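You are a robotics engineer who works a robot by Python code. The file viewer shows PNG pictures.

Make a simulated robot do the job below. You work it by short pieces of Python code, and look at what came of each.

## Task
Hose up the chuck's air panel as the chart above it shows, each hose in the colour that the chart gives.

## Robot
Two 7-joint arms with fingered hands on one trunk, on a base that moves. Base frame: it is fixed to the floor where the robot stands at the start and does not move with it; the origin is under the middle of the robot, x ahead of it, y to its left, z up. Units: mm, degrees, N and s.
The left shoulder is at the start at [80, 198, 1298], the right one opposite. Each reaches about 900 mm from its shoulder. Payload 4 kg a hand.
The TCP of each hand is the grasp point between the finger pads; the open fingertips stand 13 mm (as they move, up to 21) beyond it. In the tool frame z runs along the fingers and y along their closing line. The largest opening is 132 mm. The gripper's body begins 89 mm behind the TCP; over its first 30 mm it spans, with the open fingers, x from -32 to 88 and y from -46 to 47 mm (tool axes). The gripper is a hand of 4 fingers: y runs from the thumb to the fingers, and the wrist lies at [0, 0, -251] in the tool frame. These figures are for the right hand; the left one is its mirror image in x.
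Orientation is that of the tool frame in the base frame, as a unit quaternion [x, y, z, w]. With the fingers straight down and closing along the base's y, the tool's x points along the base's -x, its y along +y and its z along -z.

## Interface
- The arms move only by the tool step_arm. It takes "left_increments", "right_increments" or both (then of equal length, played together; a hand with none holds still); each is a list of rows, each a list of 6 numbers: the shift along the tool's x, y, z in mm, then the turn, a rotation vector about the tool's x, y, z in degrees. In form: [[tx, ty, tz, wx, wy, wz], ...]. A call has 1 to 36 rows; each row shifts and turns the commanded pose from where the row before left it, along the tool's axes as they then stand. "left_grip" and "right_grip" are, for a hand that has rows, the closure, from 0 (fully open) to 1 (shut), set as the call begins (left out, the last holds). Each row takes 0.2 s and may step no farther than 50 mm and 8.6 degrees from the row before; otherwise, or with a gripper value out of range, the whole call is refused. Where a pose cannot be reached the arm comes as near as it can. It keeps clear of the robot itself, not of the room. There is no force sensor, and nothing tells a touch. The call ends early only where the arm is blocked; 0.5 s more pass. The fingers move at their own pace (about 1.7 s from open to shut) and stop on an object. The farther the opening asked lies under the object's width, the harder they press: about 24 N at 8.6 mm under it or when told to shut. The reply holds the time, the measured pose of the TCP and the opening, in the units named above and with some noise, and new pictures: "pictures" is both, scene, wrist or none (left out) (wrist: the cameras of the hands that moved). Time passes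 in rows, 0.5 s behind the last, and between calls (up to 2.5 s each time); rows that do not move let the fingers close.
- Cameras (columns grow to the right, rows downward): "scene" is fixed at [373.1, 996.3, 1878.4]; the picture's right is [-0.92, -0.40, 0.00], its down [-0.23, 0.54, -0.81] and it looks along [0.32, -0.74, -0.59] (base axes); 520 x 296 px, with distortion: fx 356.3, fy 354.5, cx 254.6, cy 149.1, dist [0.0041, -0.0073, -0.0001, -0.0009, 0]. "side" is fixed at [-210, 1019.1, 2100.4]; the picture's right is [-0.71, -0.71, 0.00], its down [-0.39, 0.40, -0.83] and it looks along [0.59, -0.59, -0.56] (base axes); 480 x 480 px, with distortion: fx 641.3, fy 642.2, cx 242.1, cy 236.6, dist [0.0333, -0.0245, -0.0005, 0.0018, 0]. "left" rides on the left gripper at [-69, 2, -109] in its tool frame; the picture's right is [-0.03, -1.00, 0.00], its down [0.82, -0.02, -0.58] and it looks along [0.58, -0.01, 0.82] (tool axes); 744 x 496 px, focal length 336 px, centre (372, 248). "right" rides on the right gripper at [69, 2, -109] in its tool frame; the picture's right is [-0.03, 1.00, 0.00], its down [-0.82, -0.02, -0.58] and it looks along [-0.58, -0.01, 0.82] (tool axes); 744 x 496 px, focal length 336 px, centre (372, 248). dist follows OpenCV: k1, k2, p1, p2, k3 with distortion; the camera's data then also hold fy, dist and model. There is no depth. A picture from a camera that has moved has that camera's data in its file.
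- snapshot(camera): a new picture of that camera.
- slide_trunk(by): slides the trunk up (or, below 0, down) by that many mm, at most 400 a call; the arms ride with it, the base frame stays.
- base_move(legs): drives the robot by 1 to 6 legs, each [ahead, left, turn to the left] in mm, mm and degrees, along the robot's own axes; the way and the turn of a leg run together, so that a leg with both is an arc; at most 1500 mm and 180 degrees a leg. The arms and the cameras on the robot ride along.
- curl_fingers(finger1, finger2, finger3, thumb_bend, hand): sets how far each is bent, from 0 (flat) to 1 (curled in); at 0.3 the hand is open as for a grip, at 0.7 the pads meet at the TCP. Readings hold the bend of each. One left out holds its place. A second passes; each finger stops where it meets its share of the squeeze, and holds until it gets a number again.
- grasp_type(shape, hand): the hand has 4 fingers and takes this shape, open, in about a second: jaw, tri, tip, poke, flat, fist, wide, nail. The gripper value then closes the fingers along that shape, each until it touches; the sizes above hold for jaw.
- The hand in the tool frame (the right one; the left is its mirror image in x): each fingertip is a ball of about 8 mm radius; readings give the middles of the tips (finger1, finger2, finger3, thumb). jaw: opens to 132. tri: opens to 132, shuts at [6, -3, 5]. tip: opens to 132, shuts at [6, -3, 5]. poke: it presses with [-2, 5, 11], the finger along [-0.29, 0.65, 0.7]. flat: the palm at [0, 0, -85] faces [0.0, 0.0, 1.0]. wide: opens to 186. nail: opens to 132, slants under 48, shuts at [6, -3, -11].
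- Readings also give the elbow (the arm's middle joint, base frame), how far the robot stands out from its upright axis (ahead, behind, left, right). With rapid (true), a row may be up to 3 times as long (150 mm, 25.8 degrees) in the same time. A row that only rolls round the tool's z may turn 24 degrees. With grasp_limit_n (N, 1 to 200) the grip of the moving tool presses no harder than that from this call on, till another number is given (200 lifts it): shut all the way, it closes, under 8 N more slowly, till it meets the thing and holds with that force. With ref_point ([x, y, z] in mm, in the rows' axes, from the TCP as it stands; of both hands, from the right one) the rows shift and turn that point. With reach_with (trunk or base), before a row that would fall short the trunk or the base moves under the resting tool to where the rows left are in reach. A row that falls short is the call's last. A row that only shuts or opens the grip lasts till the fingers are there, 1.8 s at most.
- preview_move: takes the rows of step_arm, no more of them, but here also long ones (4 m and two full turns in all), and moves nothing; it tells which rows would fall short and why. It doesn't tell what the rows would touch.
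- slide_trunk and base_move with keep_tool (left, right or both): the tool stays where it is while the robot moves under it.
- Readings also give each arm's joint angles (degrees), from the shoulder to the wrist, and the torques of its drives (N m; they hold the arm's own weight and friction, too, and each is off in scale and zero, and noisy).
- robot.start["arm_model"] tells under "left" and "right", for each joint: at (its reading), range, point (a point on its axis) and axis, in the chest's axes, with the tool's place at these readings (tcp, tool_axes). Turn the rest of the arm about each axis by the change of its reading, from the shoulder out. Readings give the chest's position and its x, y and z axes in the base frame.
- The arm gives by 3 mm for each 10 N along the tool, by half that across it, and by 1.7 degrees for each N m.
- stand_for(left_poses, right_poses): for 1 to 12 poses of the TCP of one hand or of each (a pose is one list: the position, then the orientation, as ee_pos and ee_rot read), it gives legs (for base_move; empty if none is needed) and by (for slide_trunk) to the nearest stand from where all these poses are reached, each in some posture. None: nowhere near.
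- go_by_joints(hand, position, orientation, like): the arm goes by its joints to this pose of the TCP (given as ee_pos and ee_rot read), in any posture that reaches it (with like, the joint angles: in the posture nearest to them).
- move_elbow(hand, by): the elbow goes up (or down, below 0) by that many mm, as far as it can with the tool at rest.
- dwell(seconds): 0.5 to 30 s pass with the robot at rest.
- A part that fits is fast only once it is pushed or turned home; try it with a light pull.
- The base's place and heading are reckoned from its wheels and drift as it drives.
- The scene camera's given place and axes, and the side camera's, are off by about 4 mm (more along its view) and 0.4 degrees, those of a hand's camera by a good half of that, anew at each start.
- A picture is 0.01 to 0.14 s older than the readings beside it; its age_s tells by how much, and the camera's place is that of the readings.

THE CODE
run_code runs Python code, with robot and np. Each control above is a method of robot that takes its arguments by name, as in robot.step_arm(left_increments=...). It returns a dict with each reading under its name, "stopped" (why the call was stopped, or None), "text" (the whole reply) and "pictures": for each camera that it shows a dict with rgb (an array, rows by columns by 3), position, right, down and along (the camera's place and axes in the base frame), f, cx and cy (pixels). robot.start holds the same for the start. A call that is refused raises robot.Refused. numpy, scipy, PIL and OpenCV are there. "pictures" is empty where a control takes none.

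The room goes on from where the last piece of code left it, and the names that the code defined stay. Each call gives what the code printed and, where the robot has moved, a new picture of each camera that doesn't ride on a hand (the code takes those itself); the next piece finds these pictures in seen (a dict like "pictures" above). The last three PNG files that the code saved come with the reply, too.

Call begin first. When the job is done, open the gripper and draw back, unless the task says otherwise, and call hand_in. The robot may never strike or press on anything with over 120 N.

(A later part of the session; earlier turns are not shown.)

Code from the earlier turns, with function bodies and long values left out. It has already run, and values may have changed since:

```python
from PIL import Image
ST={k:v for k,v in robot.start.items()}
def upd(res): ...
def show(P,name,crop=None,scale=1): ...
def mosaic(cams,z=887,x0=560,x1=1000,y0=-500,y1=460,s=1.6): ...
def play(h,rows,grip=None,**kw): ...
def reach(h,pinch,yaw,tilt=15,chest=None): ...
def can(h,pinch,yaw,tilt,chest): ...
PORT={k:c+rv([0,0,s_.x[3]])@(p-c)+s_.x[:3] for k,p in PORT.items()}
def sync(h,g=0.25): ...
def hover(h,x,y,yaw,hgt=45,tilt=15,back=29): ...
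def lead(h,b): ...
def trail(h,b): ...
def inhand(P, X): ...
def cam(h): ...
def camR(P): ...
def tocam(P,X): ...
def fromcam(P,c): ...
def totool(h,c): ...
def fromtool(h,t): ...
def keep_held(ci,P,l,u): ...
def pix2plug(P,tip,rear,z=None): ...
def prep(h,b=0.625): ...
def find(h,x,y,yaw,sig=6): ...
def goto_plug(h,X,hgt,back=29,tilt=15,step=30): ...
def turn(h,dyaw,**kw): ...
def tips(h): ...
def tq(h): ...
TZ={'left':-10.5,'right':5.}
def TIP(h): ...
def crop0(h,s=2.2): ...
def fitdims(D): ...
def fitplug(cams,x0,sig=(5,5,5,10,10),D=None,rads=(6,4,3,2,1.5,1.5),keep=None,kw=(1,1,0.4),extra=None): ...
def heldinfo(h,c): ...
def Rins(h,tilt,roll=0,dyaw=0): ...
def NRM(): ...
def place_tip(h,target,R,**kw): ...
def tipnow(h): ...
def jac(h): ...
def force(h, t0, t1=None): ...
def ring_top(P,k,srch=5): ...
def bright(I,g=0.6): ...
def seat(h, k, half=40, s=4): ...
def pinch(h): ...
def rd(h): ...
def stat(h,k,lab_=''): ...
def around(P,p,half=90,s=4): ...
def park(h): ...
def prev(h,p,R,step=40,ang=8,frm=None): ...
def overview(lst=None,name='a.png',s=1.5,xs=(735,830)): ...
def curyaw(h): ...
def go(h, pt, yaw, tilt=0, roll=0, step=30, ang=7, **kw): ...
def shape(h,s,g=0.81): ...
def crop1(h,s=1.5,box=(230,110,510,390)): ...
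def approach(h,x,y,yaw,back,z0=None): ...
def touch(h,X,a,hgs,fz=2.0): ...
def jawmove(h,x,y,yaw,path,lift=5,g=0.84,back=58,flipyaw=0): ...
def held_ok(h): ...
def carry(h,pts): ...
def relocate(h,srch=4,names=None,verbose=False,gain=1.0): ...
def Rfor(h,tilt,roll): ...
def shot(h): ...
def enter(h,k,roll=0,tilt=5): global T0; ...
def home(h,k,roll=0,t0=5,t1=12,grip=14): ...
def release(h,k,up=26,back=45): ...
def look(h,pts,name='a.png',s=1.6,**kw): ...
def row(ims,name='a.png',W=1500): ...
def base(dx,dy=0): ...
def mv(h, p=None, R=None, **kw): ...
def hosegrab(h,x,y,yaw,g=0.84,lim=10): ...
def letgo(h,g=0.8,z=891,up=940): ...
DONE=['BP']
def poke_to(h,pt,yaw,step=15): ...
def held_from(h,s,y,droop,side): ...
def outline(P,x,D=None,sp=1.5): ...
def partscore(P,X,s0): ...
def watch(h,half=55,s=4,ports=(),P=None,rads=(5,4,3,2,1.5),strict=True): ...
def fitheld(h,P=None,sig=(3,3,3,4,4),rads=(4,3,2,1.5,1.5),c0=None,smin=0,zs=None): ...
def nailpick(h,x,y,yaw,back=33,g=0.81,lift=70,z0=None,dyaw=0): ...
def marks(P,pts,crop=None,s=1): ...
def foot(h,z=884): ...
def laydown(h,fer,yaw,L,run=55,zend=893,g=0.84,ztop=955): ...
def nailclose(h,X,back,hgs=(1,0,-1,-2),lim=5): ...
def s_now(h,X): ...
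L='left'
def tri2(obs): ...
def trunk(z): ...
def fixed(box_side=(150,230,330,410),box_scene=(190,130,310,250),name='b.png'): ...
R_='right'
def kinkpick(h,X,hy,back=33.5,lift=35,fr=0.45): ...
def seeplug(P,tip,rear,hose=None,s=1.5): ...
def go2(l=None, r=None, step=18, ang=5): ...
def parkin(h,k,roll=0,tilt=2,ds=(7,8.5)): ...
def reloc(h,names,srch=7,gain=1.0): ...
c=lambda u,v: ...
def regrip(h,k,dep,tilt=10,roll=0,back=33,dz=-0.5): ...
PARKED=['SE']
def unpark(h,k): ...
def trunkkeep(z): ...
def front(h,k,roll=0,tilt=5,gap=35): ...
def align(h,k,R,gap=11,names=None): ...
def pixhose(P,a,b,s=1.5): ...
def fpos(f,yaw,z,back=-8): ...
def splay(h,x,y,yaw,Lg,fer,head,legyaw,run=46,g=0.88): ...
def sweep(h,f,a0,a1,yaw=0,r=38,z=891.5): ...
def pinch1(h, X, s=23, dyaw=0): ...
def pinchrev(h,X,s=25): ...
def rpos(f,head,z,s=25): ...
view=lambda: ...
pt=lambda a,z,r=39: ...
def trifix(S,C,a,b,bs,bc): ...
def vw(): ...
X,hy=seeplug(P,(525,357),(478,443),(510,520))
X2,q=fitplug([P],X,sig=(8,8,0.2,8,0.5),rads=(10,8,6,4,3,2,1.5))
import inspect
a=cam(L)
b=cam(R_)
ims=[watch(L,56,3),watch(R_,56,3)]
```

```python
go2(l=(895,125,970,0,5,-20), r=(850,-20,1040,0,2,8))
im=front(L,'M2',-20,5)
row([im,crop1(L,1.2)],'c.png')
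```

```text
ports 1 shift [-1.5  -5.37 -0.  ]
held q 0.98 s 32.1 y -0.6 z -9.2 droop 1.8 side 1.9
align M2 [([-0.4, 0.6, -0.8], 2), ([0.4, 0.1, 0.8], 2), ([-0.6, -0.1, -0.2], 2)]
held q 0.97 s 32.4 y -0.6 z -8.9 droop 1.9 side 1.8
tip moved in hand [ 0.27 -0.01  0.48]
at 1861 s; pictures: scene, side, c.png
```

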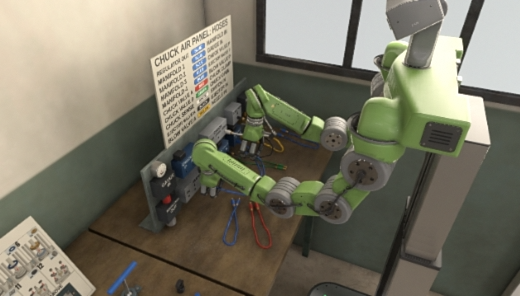

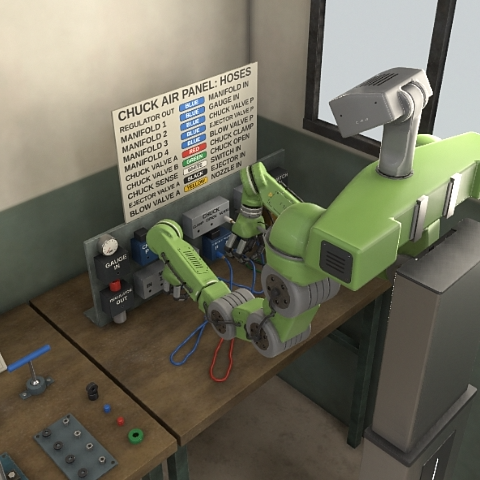

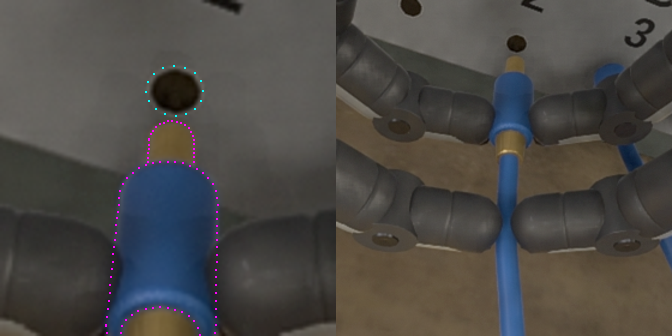

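```python
ims=enter(L,'M2',-20,5); row(ims,'c.png')
```

```text
left at [933.5 117.9 942.6] err [ 0.93  5.38 -0.53] [0.1  0.17 0.3 ] w 5.9 q [ -8.  22.  31.  52. 159. 118.  64.]
cmd 2 depth 2.3 F [ 1.57 -1.34 -1.62]
cmd 5 depth 4.8 F [ 2.76 -0.67 -0.32]
at 1864 s; pictures: scene, side, c.png
```

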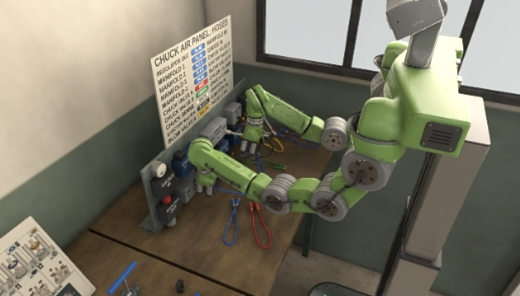

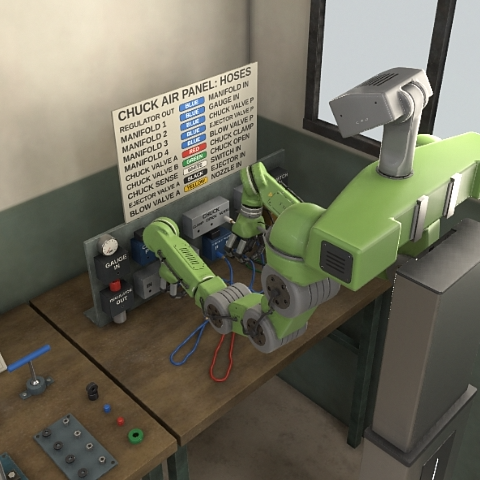

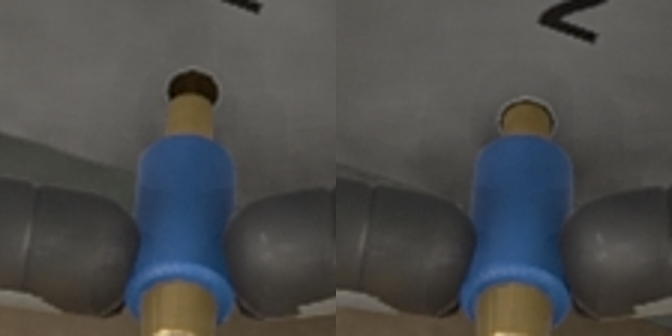

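```python
ims=home(L,'M2',-20,5,12); row(ims,'c.png')
```

```text
push ['7:5.1/4N', '9:7.6/3N', '11:8.7/5N', '13:9.2/7N', '15:10.9/8N', '17:10.7/12N', '19:14.9/10N', '21:15.0/10N']
pull ['15:14.5/3N', '11:14.3/-2N', '9:13.9/-4N', '7:11.3/-5N', '13.5:12.8/4N']
at 1872 s; pictures: scene, side, c.png
```

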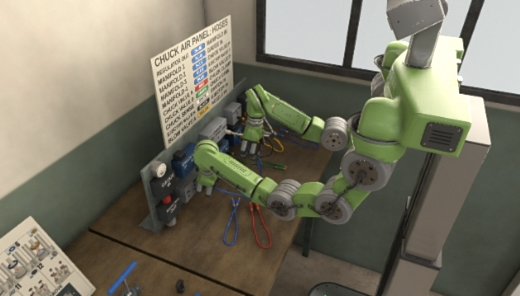

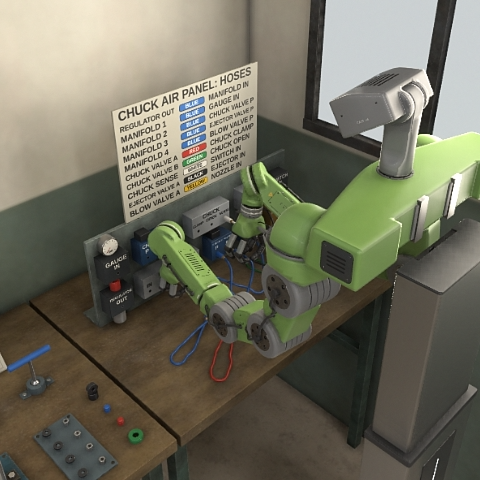

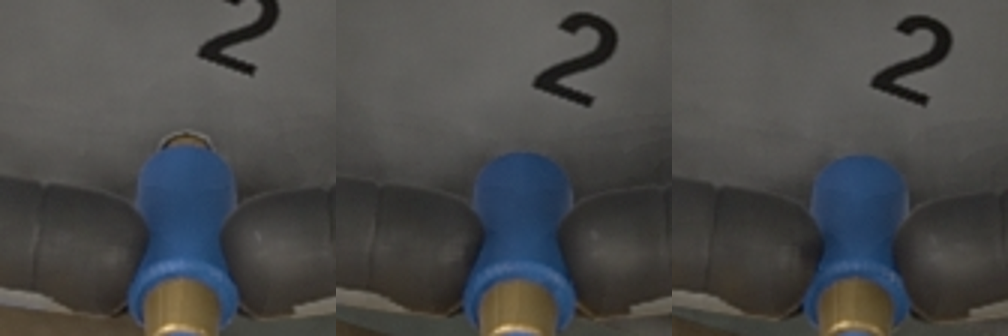

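```python
P,im=release(L,'M2'); row([im,Image.fromarray(P['rgb'])],'c.png'); print(pinch(L),DONE)
```

```text
left at [942.7 127.2 967.7] err [1.89 6.23 0.58] [-0.07 -0.21  0.18] w 26.0 q [ -8.  18.  34.  59. 159. 116.  66.]
left at [897.4 126.8 980.2] err [1.59 5.44 1.08] [-0.2  -0.45  0.21] w 26.0 q [ -8.   7.  41.  68. 154. 124.  64.]
M2 seated depth 11.3 q 0.75 ports 1
[911.71 128.73 992.76] ['BP', 'M4', 'EP', 'M3', 'BA', 'NZ', 'EA', 'EJ', 'SE', 'SW', 'M2']
at 1875 s; pictures: scene, side, c.png
```

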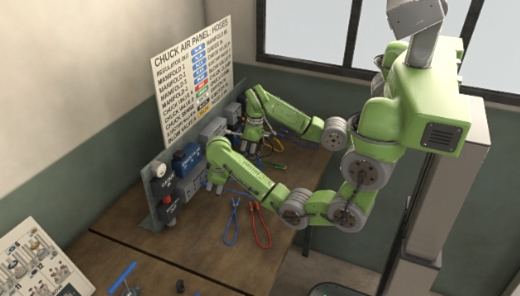

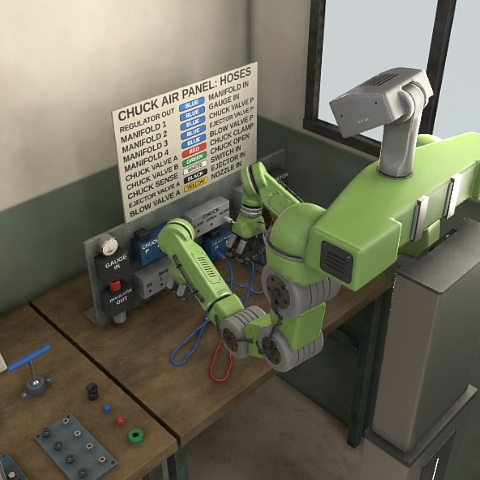

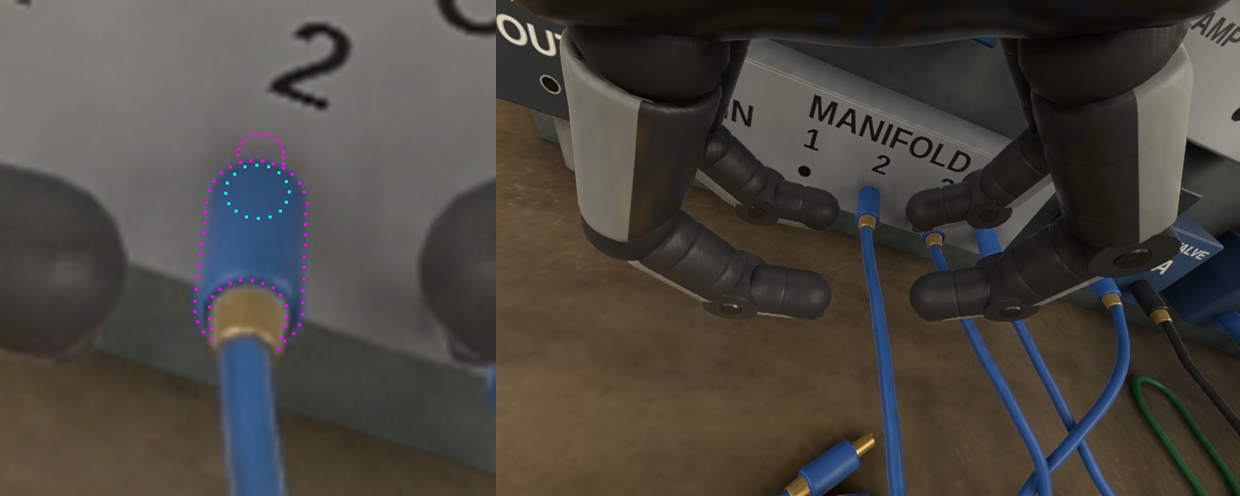

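```python
go(L,[870,230,1060],0,0,-10,step=25)
go(R_,[895,5,1075],0,2,0,step=15); held_ok(R_)
im=front(R_,'CL',0,2)
row([im,crop1(R_,1.2)],'c.png')
```

```text
ports 1 shift [-0.44 -1.66 -1.05]
held q 0.88 s 34.6 y 0.1 z -10.3 droop -0.4 side 2.9
align CL [([0.4, -2.2, -0.7], 2), ([-0.8, -0.8, -0.0], 4), ([-0.4, -0.7, -0.2], 4)]
held q 0.89 s 34.9 y -0.0 z -10.1 droop 0.1 side 3.1
tip moved in hand [-0.37  0.05  0.44]
at 1882 s; pictures: scene, side, c.png
```

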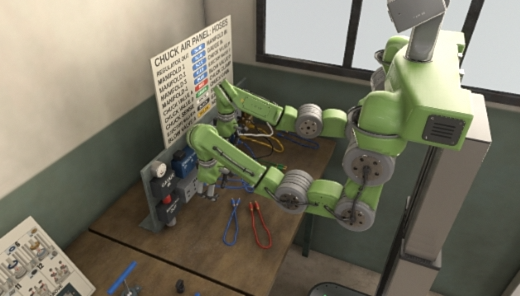

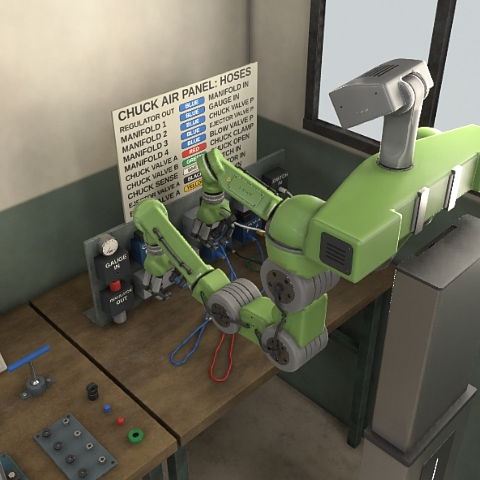

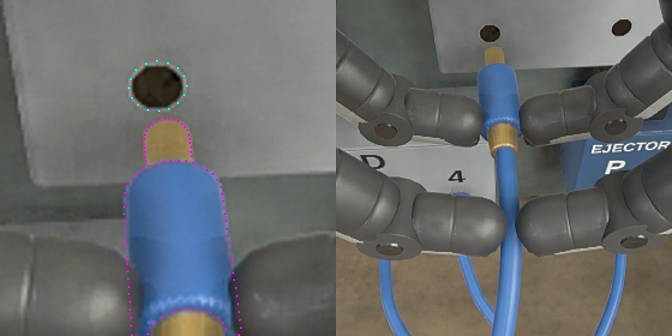

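```python
ims=enter(R_,'CL',0,2); row(ims,'c.png')
```

```text
right at [ 929.6   17.7 1057.8] err [1.03 4.81 0.04] [ 0.17 -0.07  0.18] w 5.6 q [-14.  28.  50.  34. 124. 143.  52.]
cmd 2 depth 2.7 F [ 1.81  0.56 -0.72]
cmd 5 depth 4.9 F [ 5.34  0.94 -0.39]
at 1885 s; pictures: scene, side, c.png
```

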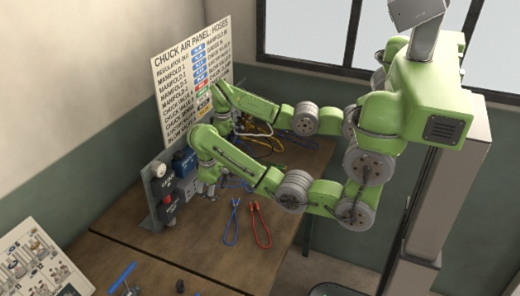

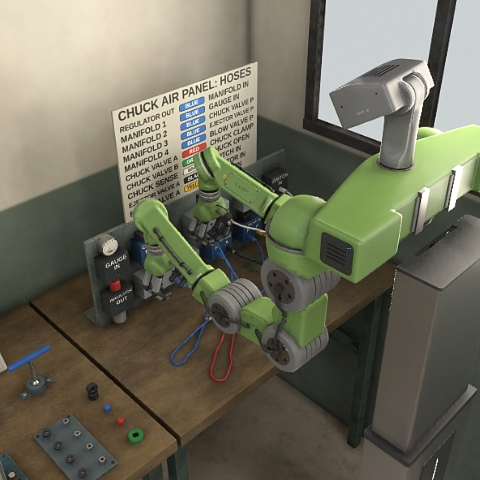

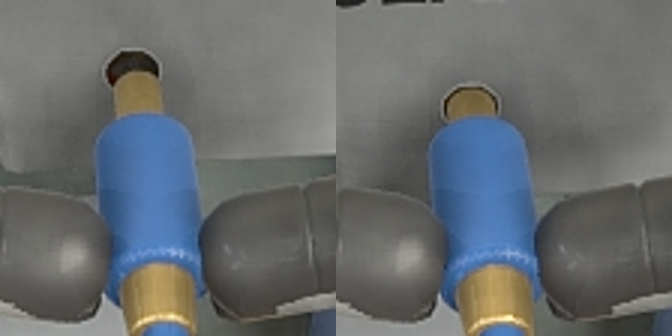

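```python
P,ims=parkin(R_,'CL',0,2); PARKED.append('CL'); row(ims,'c.png'); show(P,'a.png')
```

```text
cmd 7.0 depth 6.3 F [ 5.9   0.39 -0.19]
cmd 8.5 depth 8.5 F [ 5.25  0.61 -0.14]
right at [ 934.6   17.8 1082.3] err [ 0.44  4.91 -1.44] [ 0.17 -0.07  0.18] w 24.4 q [-14.  31.  51.  31. 121. 146.  49.]
CL parked depth 6.2 q 0.78 ports 2 [ 990.28   11.39 1069.67   -0.55    0.73]
at 1889 s; pictures: scene, side, c.png, a.png
```

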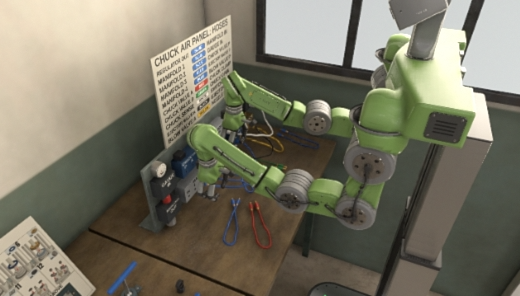

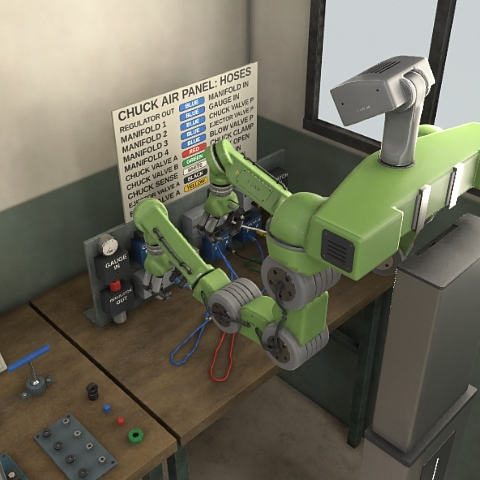

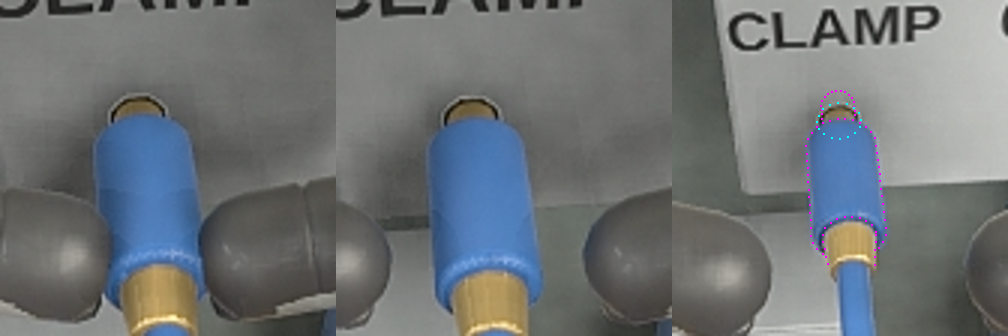

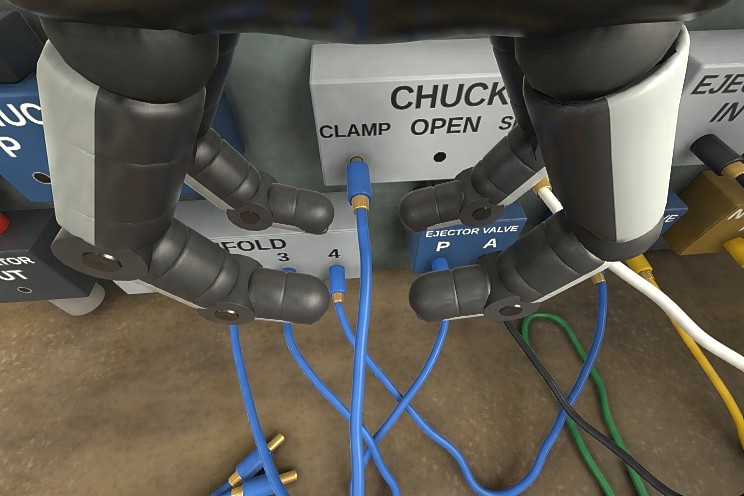

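```python
trunkkeep(1410)
go2(l=(860,260,1120,0), r=(885,0,1130,0))
base(-85,30)
cl=cam(L); cr=cam(R_)
S,C=fixed(box_side=(100,160,380,440),box_scene=(170,90,340,260))
row([Image.fromarray(cl['rgb']),Image.fromarray(cr['rgb'])],'a.png')
```

```text
left [-0.3  1.1 -1.3]
right [-0.2  0.  -0.3]
chest [311.0, 76.9, 1392.5] None
base [217.6, 106.7, 0.7] chest [214.7, 109.0, 1402.7]
at 1895 s; pictures: scene, side, b.png, a.png
```

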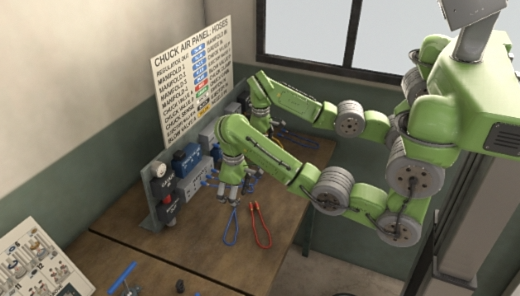

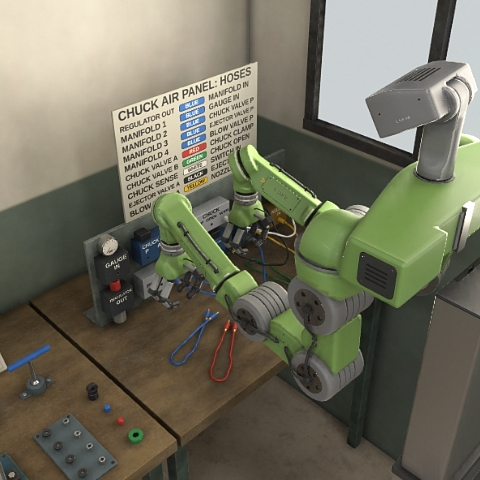

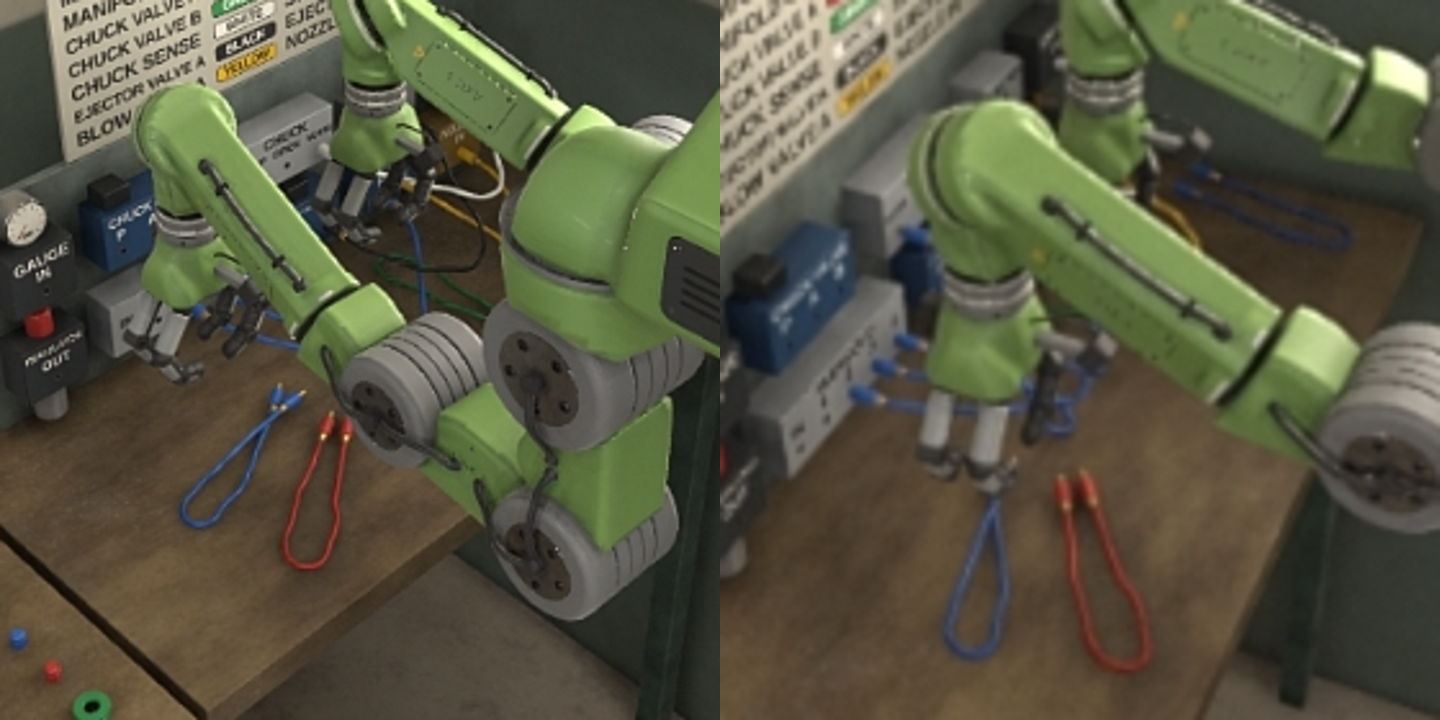

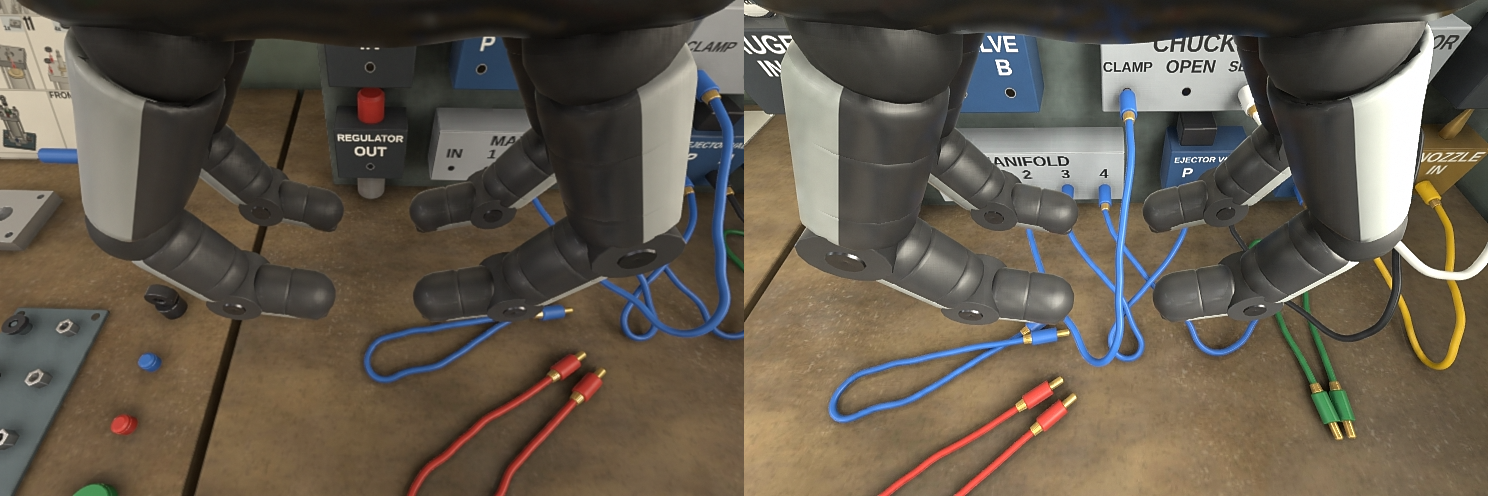

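```python
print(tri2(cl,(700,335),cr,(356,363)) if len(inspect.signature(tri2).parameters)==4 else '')
cams=look(L,[(800,260,1060,0),(740,220,1040,0)],name='a.png',s=2.0,x0=580,x1=990,y0=-60,y1=430)
show(cams[-1],'c.png',scale=1.5)
```

```text
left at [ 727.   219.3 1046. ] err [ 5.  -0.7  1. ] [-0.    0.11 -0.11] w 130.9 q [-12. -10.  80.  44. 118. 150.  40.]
at 1898 s; pictures: scene, side, a.png, c.png
```

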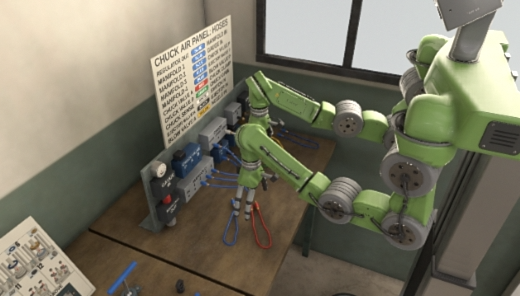

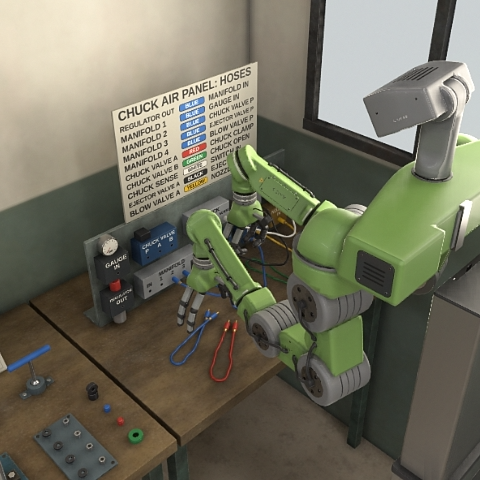

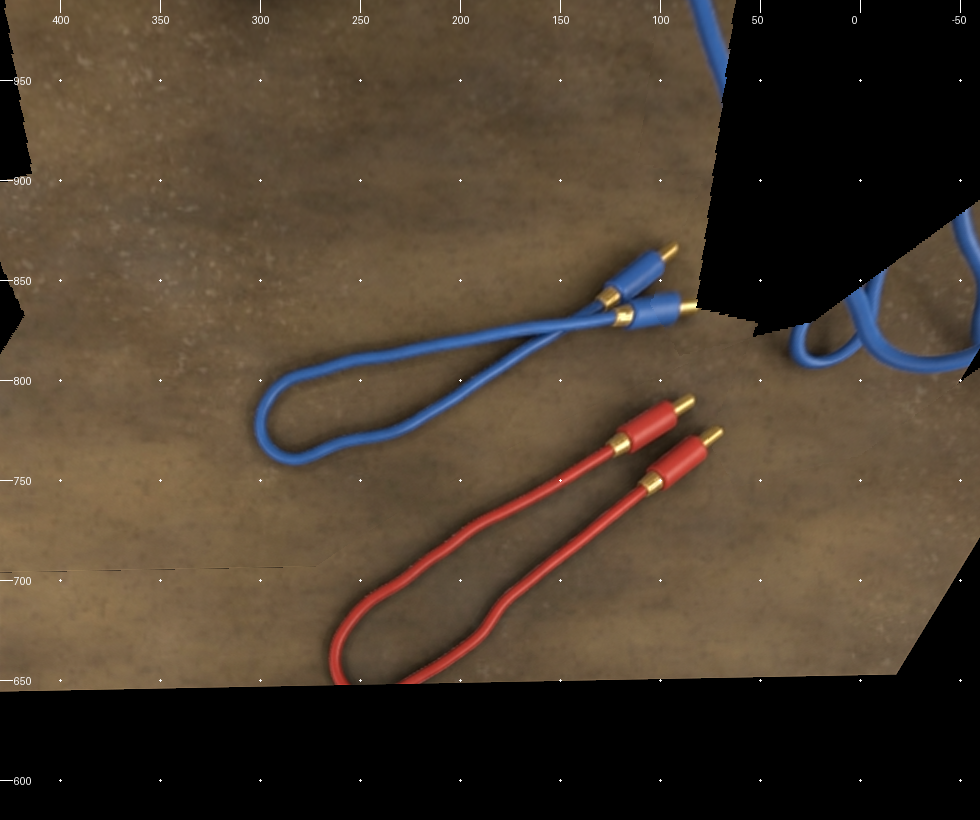

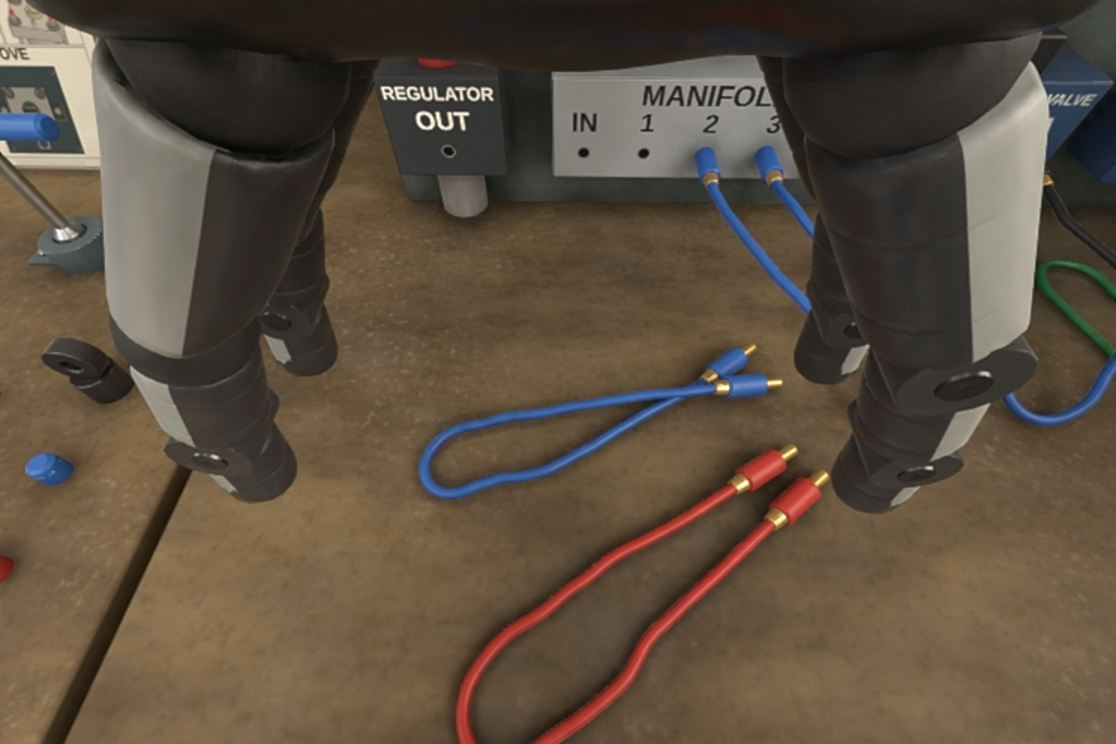

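```python
print('X apex',tri2([(cl,700,335),(cr,356,363)]))
go(L,[800,320,1060],0)
upd(robot.grasp_type(shape='nail',hand=L)); TZ[L]=-10.5
NT=[]
for g in (0.0,0.3,0.5,0.6,0.66,0.72,0.77,0.81,0.86,0.9):
    play(L,[[0]*6],grip=g,grasp_limit_n=20); t=tips(L); NT.append((g,ST['left_width'],(t[0,1]+t[1,1]-t[2,1]-t[3,1])/4,t[:,2].mean())); print(np.round(NT[-1],1),g,np.round(t[:,2],1))
go(R_,[730,60,1110],0); go(R_,[708,152,1020],-50)
ims=hosegrab(R_,708,152,-50); row(ims,'c.png'); print(tips(R_)[:,1])
```

```text
X apex [780.11  42.55 972.04]
[  0.  130.9  74.1   5. ] 0.0 [5.2 5.2 4.3 5.2]
[ 0.3 89.9 54.   5. ] 0.3 [5.3 4.8 5.2 4.5]
[ 0.5 66.6 41.   1.4] 0.5 [2.2 1.3 0.9 1.1]
[ 0.6 52.5 34.  -7.8] 0.6 [-8.  -8.7 -8.4 -6. ]
[  0.7  41.   29.3 -10.6] 0.66 [-11.2 -10.7 -10.6  -9.9]
[  0.7  35.9  24.6 -11.7] 0.72 [-12.2 -11.7 -12.3 -10.7]
[  0.8  29.2  21.2 -12. ] 0.77 [-12.2 -11.6 -11.7 -12.3]
[  0.8  24.1  19.2 -11. ] 0.81 [-11.  -11.2 -11.2 -10.7]
[  0.9  18.   17.  -11. ] 0.86 [-11.  -11.5 -11.  -10.7]
[  0.9  12.5  13.2 -11.7] 0.9 [-11.5 -12.3 -11.3 -11.8]
right at [ 717.2   58.7 1098.9] err [ 5.2 -1.3 -0.6] [0.11 0.   0.  ] w 24.4 q [-19.  -7.  90.  33. 112. 157.  42.]
right at [ 699.7  166.5 1008.3] err [ 3.27  0.71 -1.2 ] [ 0.25  0.26 -0.31] w 24.4 q [-32.   5.  54.  53. 121. 147. 114.]
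down at 1.0 Fz -4.8
[ 7.2  4.9 -7.8 -4.9]
at 1924 s; pictures: scene, side, c.png
```

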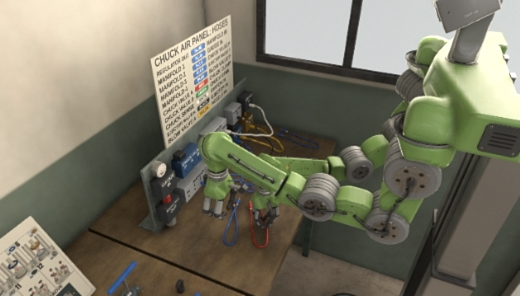

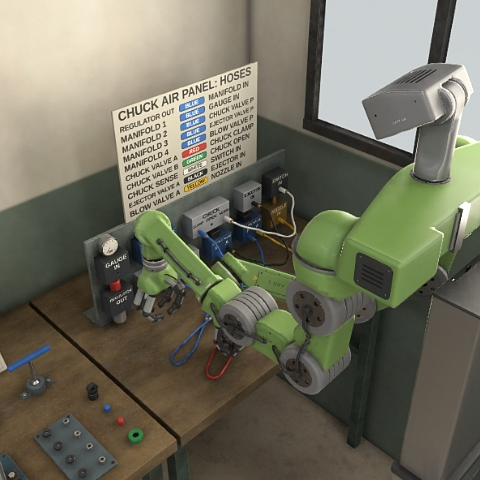

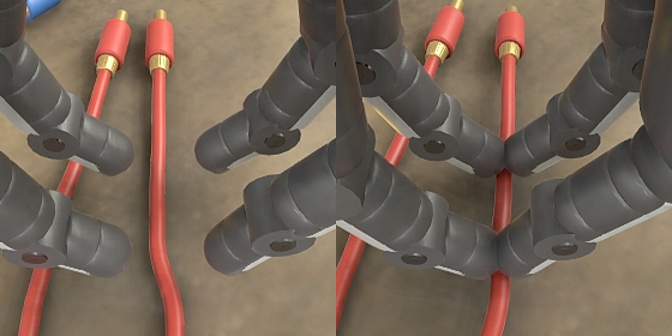

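```python
a=crop1(R_,1.0,(150,60,600,450)); go(R_,[708,152,915],-50,step=8); b=crop1(R_,1.0,(150,60,600,450)); row([a,b],'c.png'); print(tips(R_))
```

```text
[[ 17.7   7.2   6.7]
 [-18.1   4.9   6.8]
 [-18.4  -7.8   6.7]
 [ 19.3  -4.9   5.8]]
at 1925 s; pictures: scene, side, c.png
```

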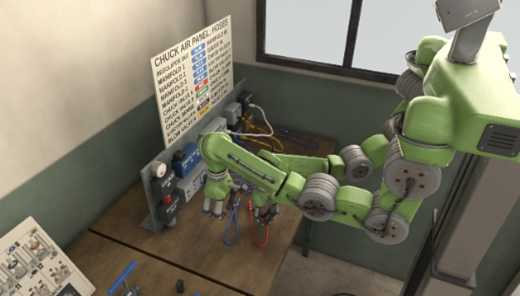

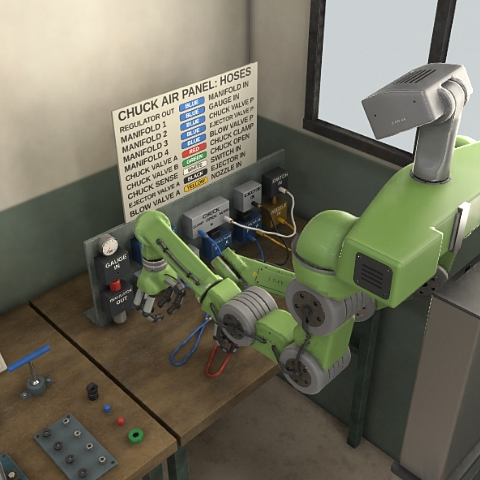

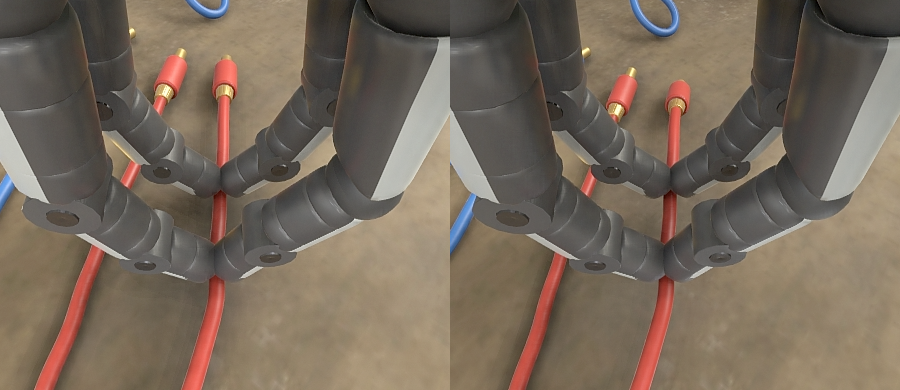

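```python
go(R_,[708,152,900],-50,step=8); go(R_,[675,100,900],-48,step=15); go(R_,[675,-10,900],-42,step=15); a=crop1(R_,1.0,(150,60,600,450))
go(R_,[675,-10,890],-42,step=8); play(R_,[[0]*6],grip=0.84); go(R_,[675,-10,960],-42,step=20); go(R_,[690,0,1020],-10)
P=cam(R_); row([a,Image.fromarray(P['rgb'])],'c.png')
```

```text
at 1935 s; pictures: scene, side, c.png
```

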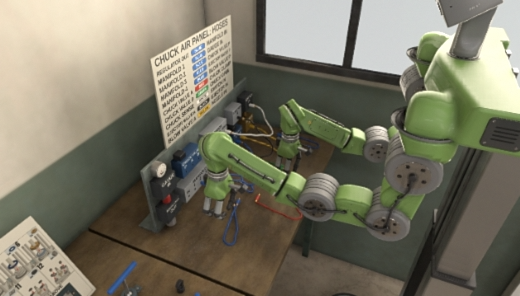

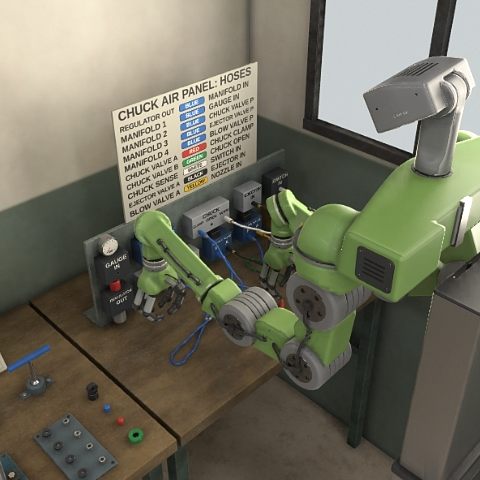

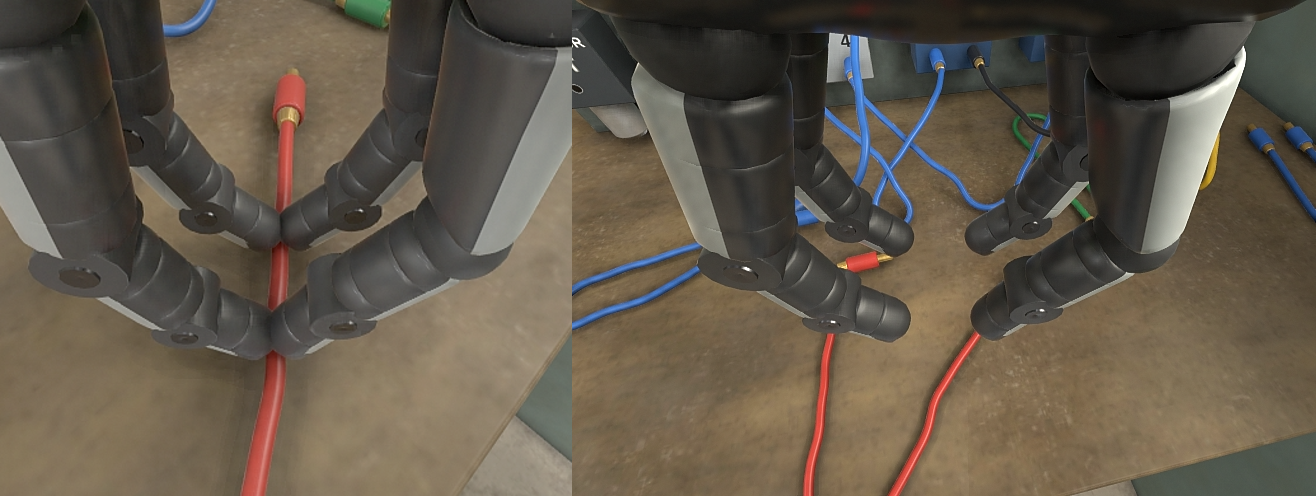

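```python
c1=look(R_,[(690,-20,1030,0)],name=None); c2=look(L,[(780,240,1020,0)],name=None)
mosaic(c1+c2,s=1.8,x0=560,x1=960,y0=-220,y1=430).save('a.png')
```

```text
at 1940 s; pictures: scene, side, a.png
```

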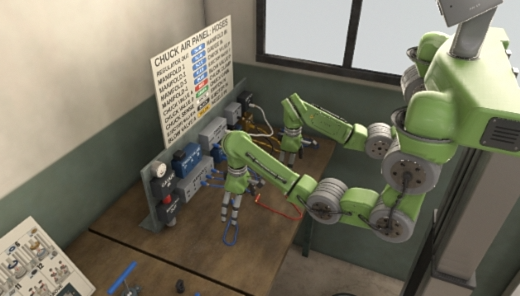

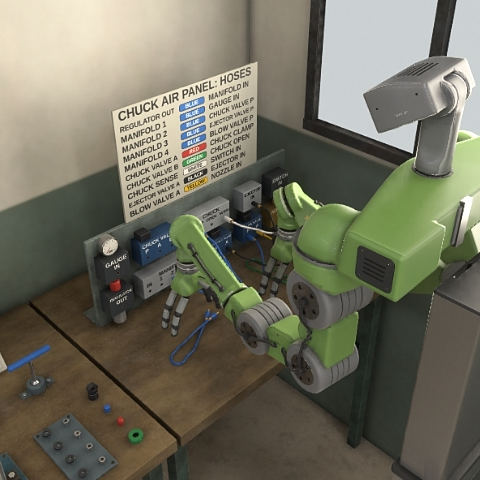

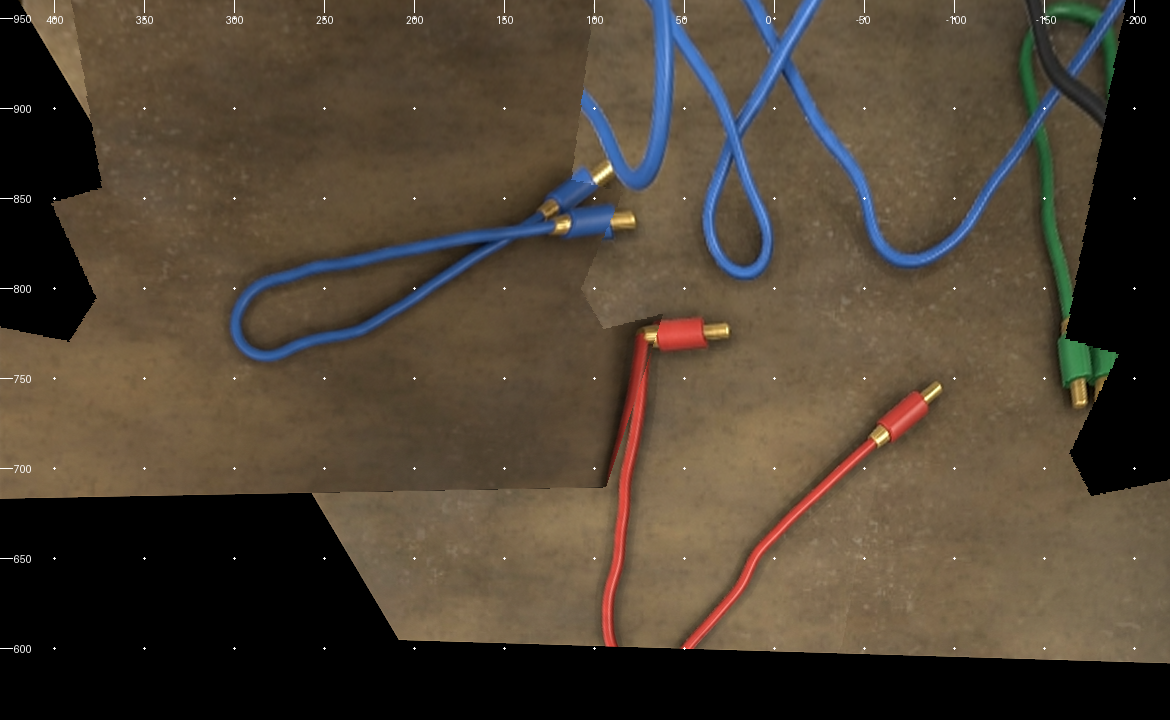

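```python
ims=hosegrab(L,817,220,-80); print(tips(L)[:,1])
go(L,[812,240,960],-80,step=12); ims.append(crop1(L,0.9,(150,60,600,450)))
go(L,[805,265,1010],-70,step=12); ims.append(crop1(L,0.9,(150,60,600,450)))
row(ims,'c.png'); S,C=fixed(box_side=(130,240,290,400),box_scene=(190,150,300,260))
```

```text
down at 1.0 Fz -4.5
[ 9.4  9.5 -7.5 -6.5]
at 1955 s; pictures: scene, side, c.png, b.png
```

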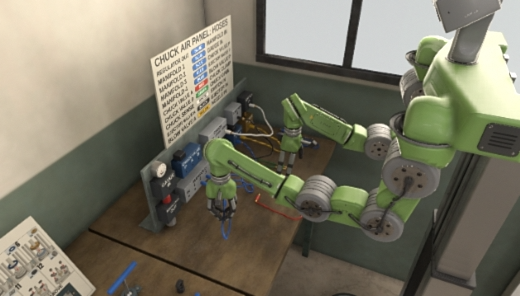

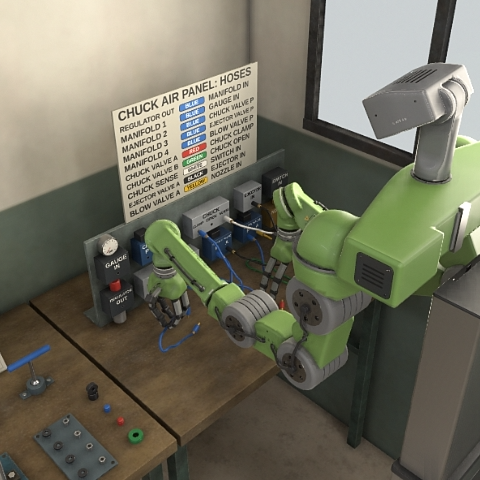

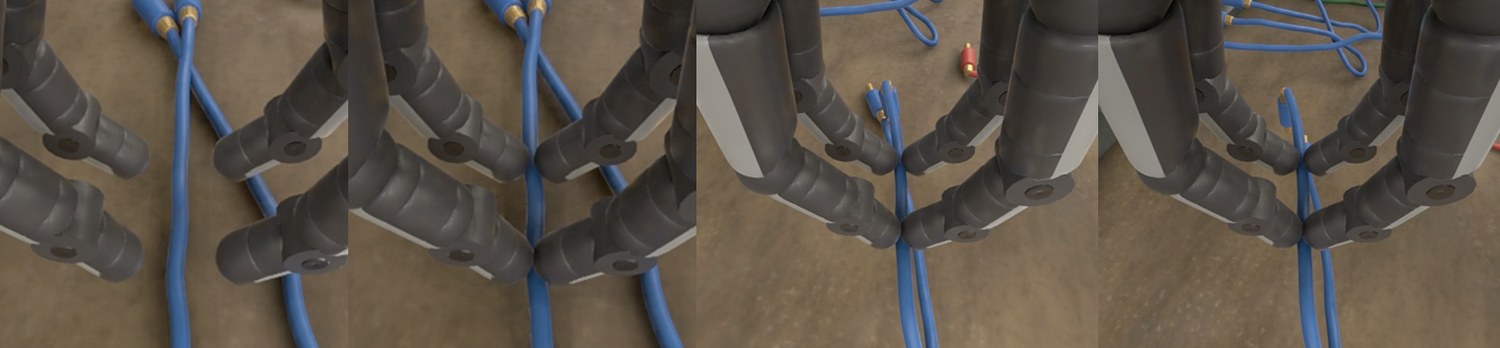

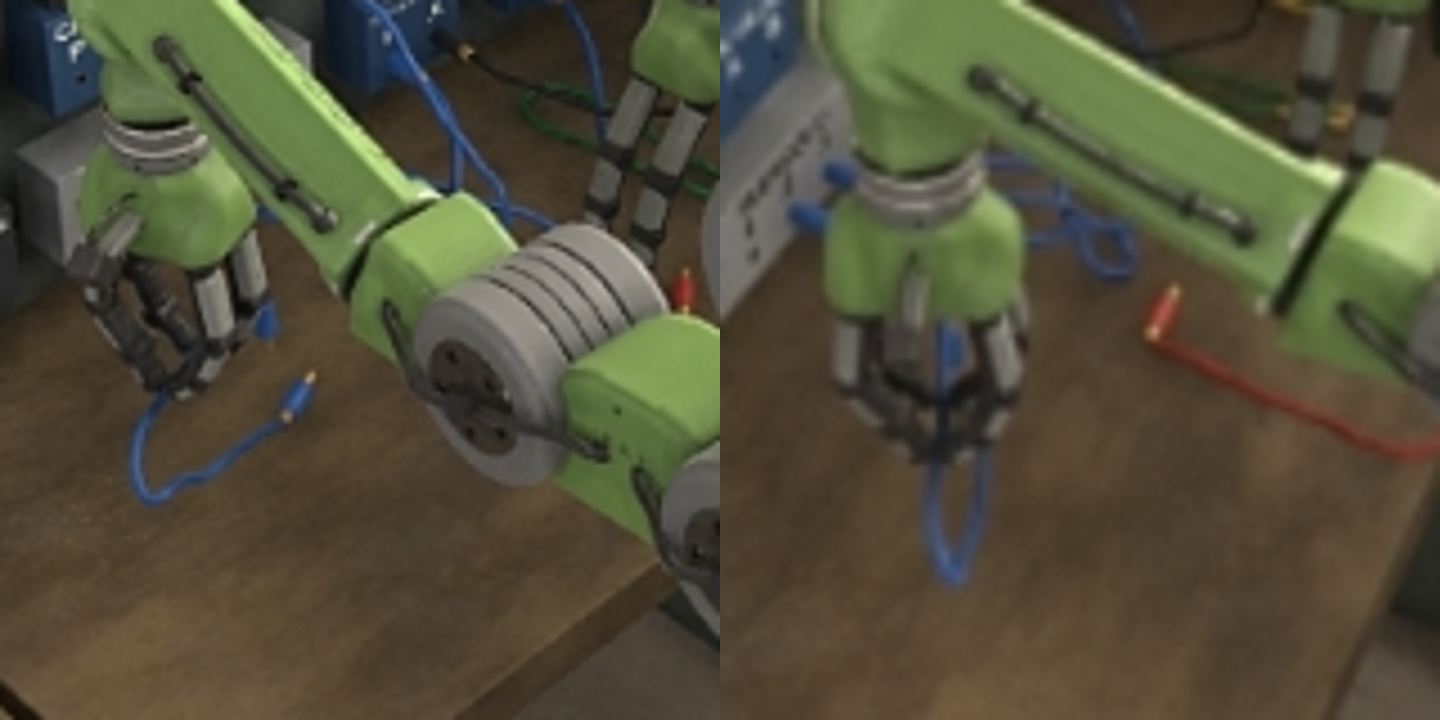

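```python
go(L,[785,295,1000],-35,step=12,ang=5); a=crop1(L,0.9,(150,60,600,450))
go(L,[770,330,990],0,step=12,ang=5); P=cam(L)
row([a,Image.fromarray(P['rgb'])],'c.png'); S,C=fixed(box_side=(130,240,290,400),box_scene=(190,150,300,260))
```

```text
at 1961 s; pictures: scene, side, c.png, b.png
```

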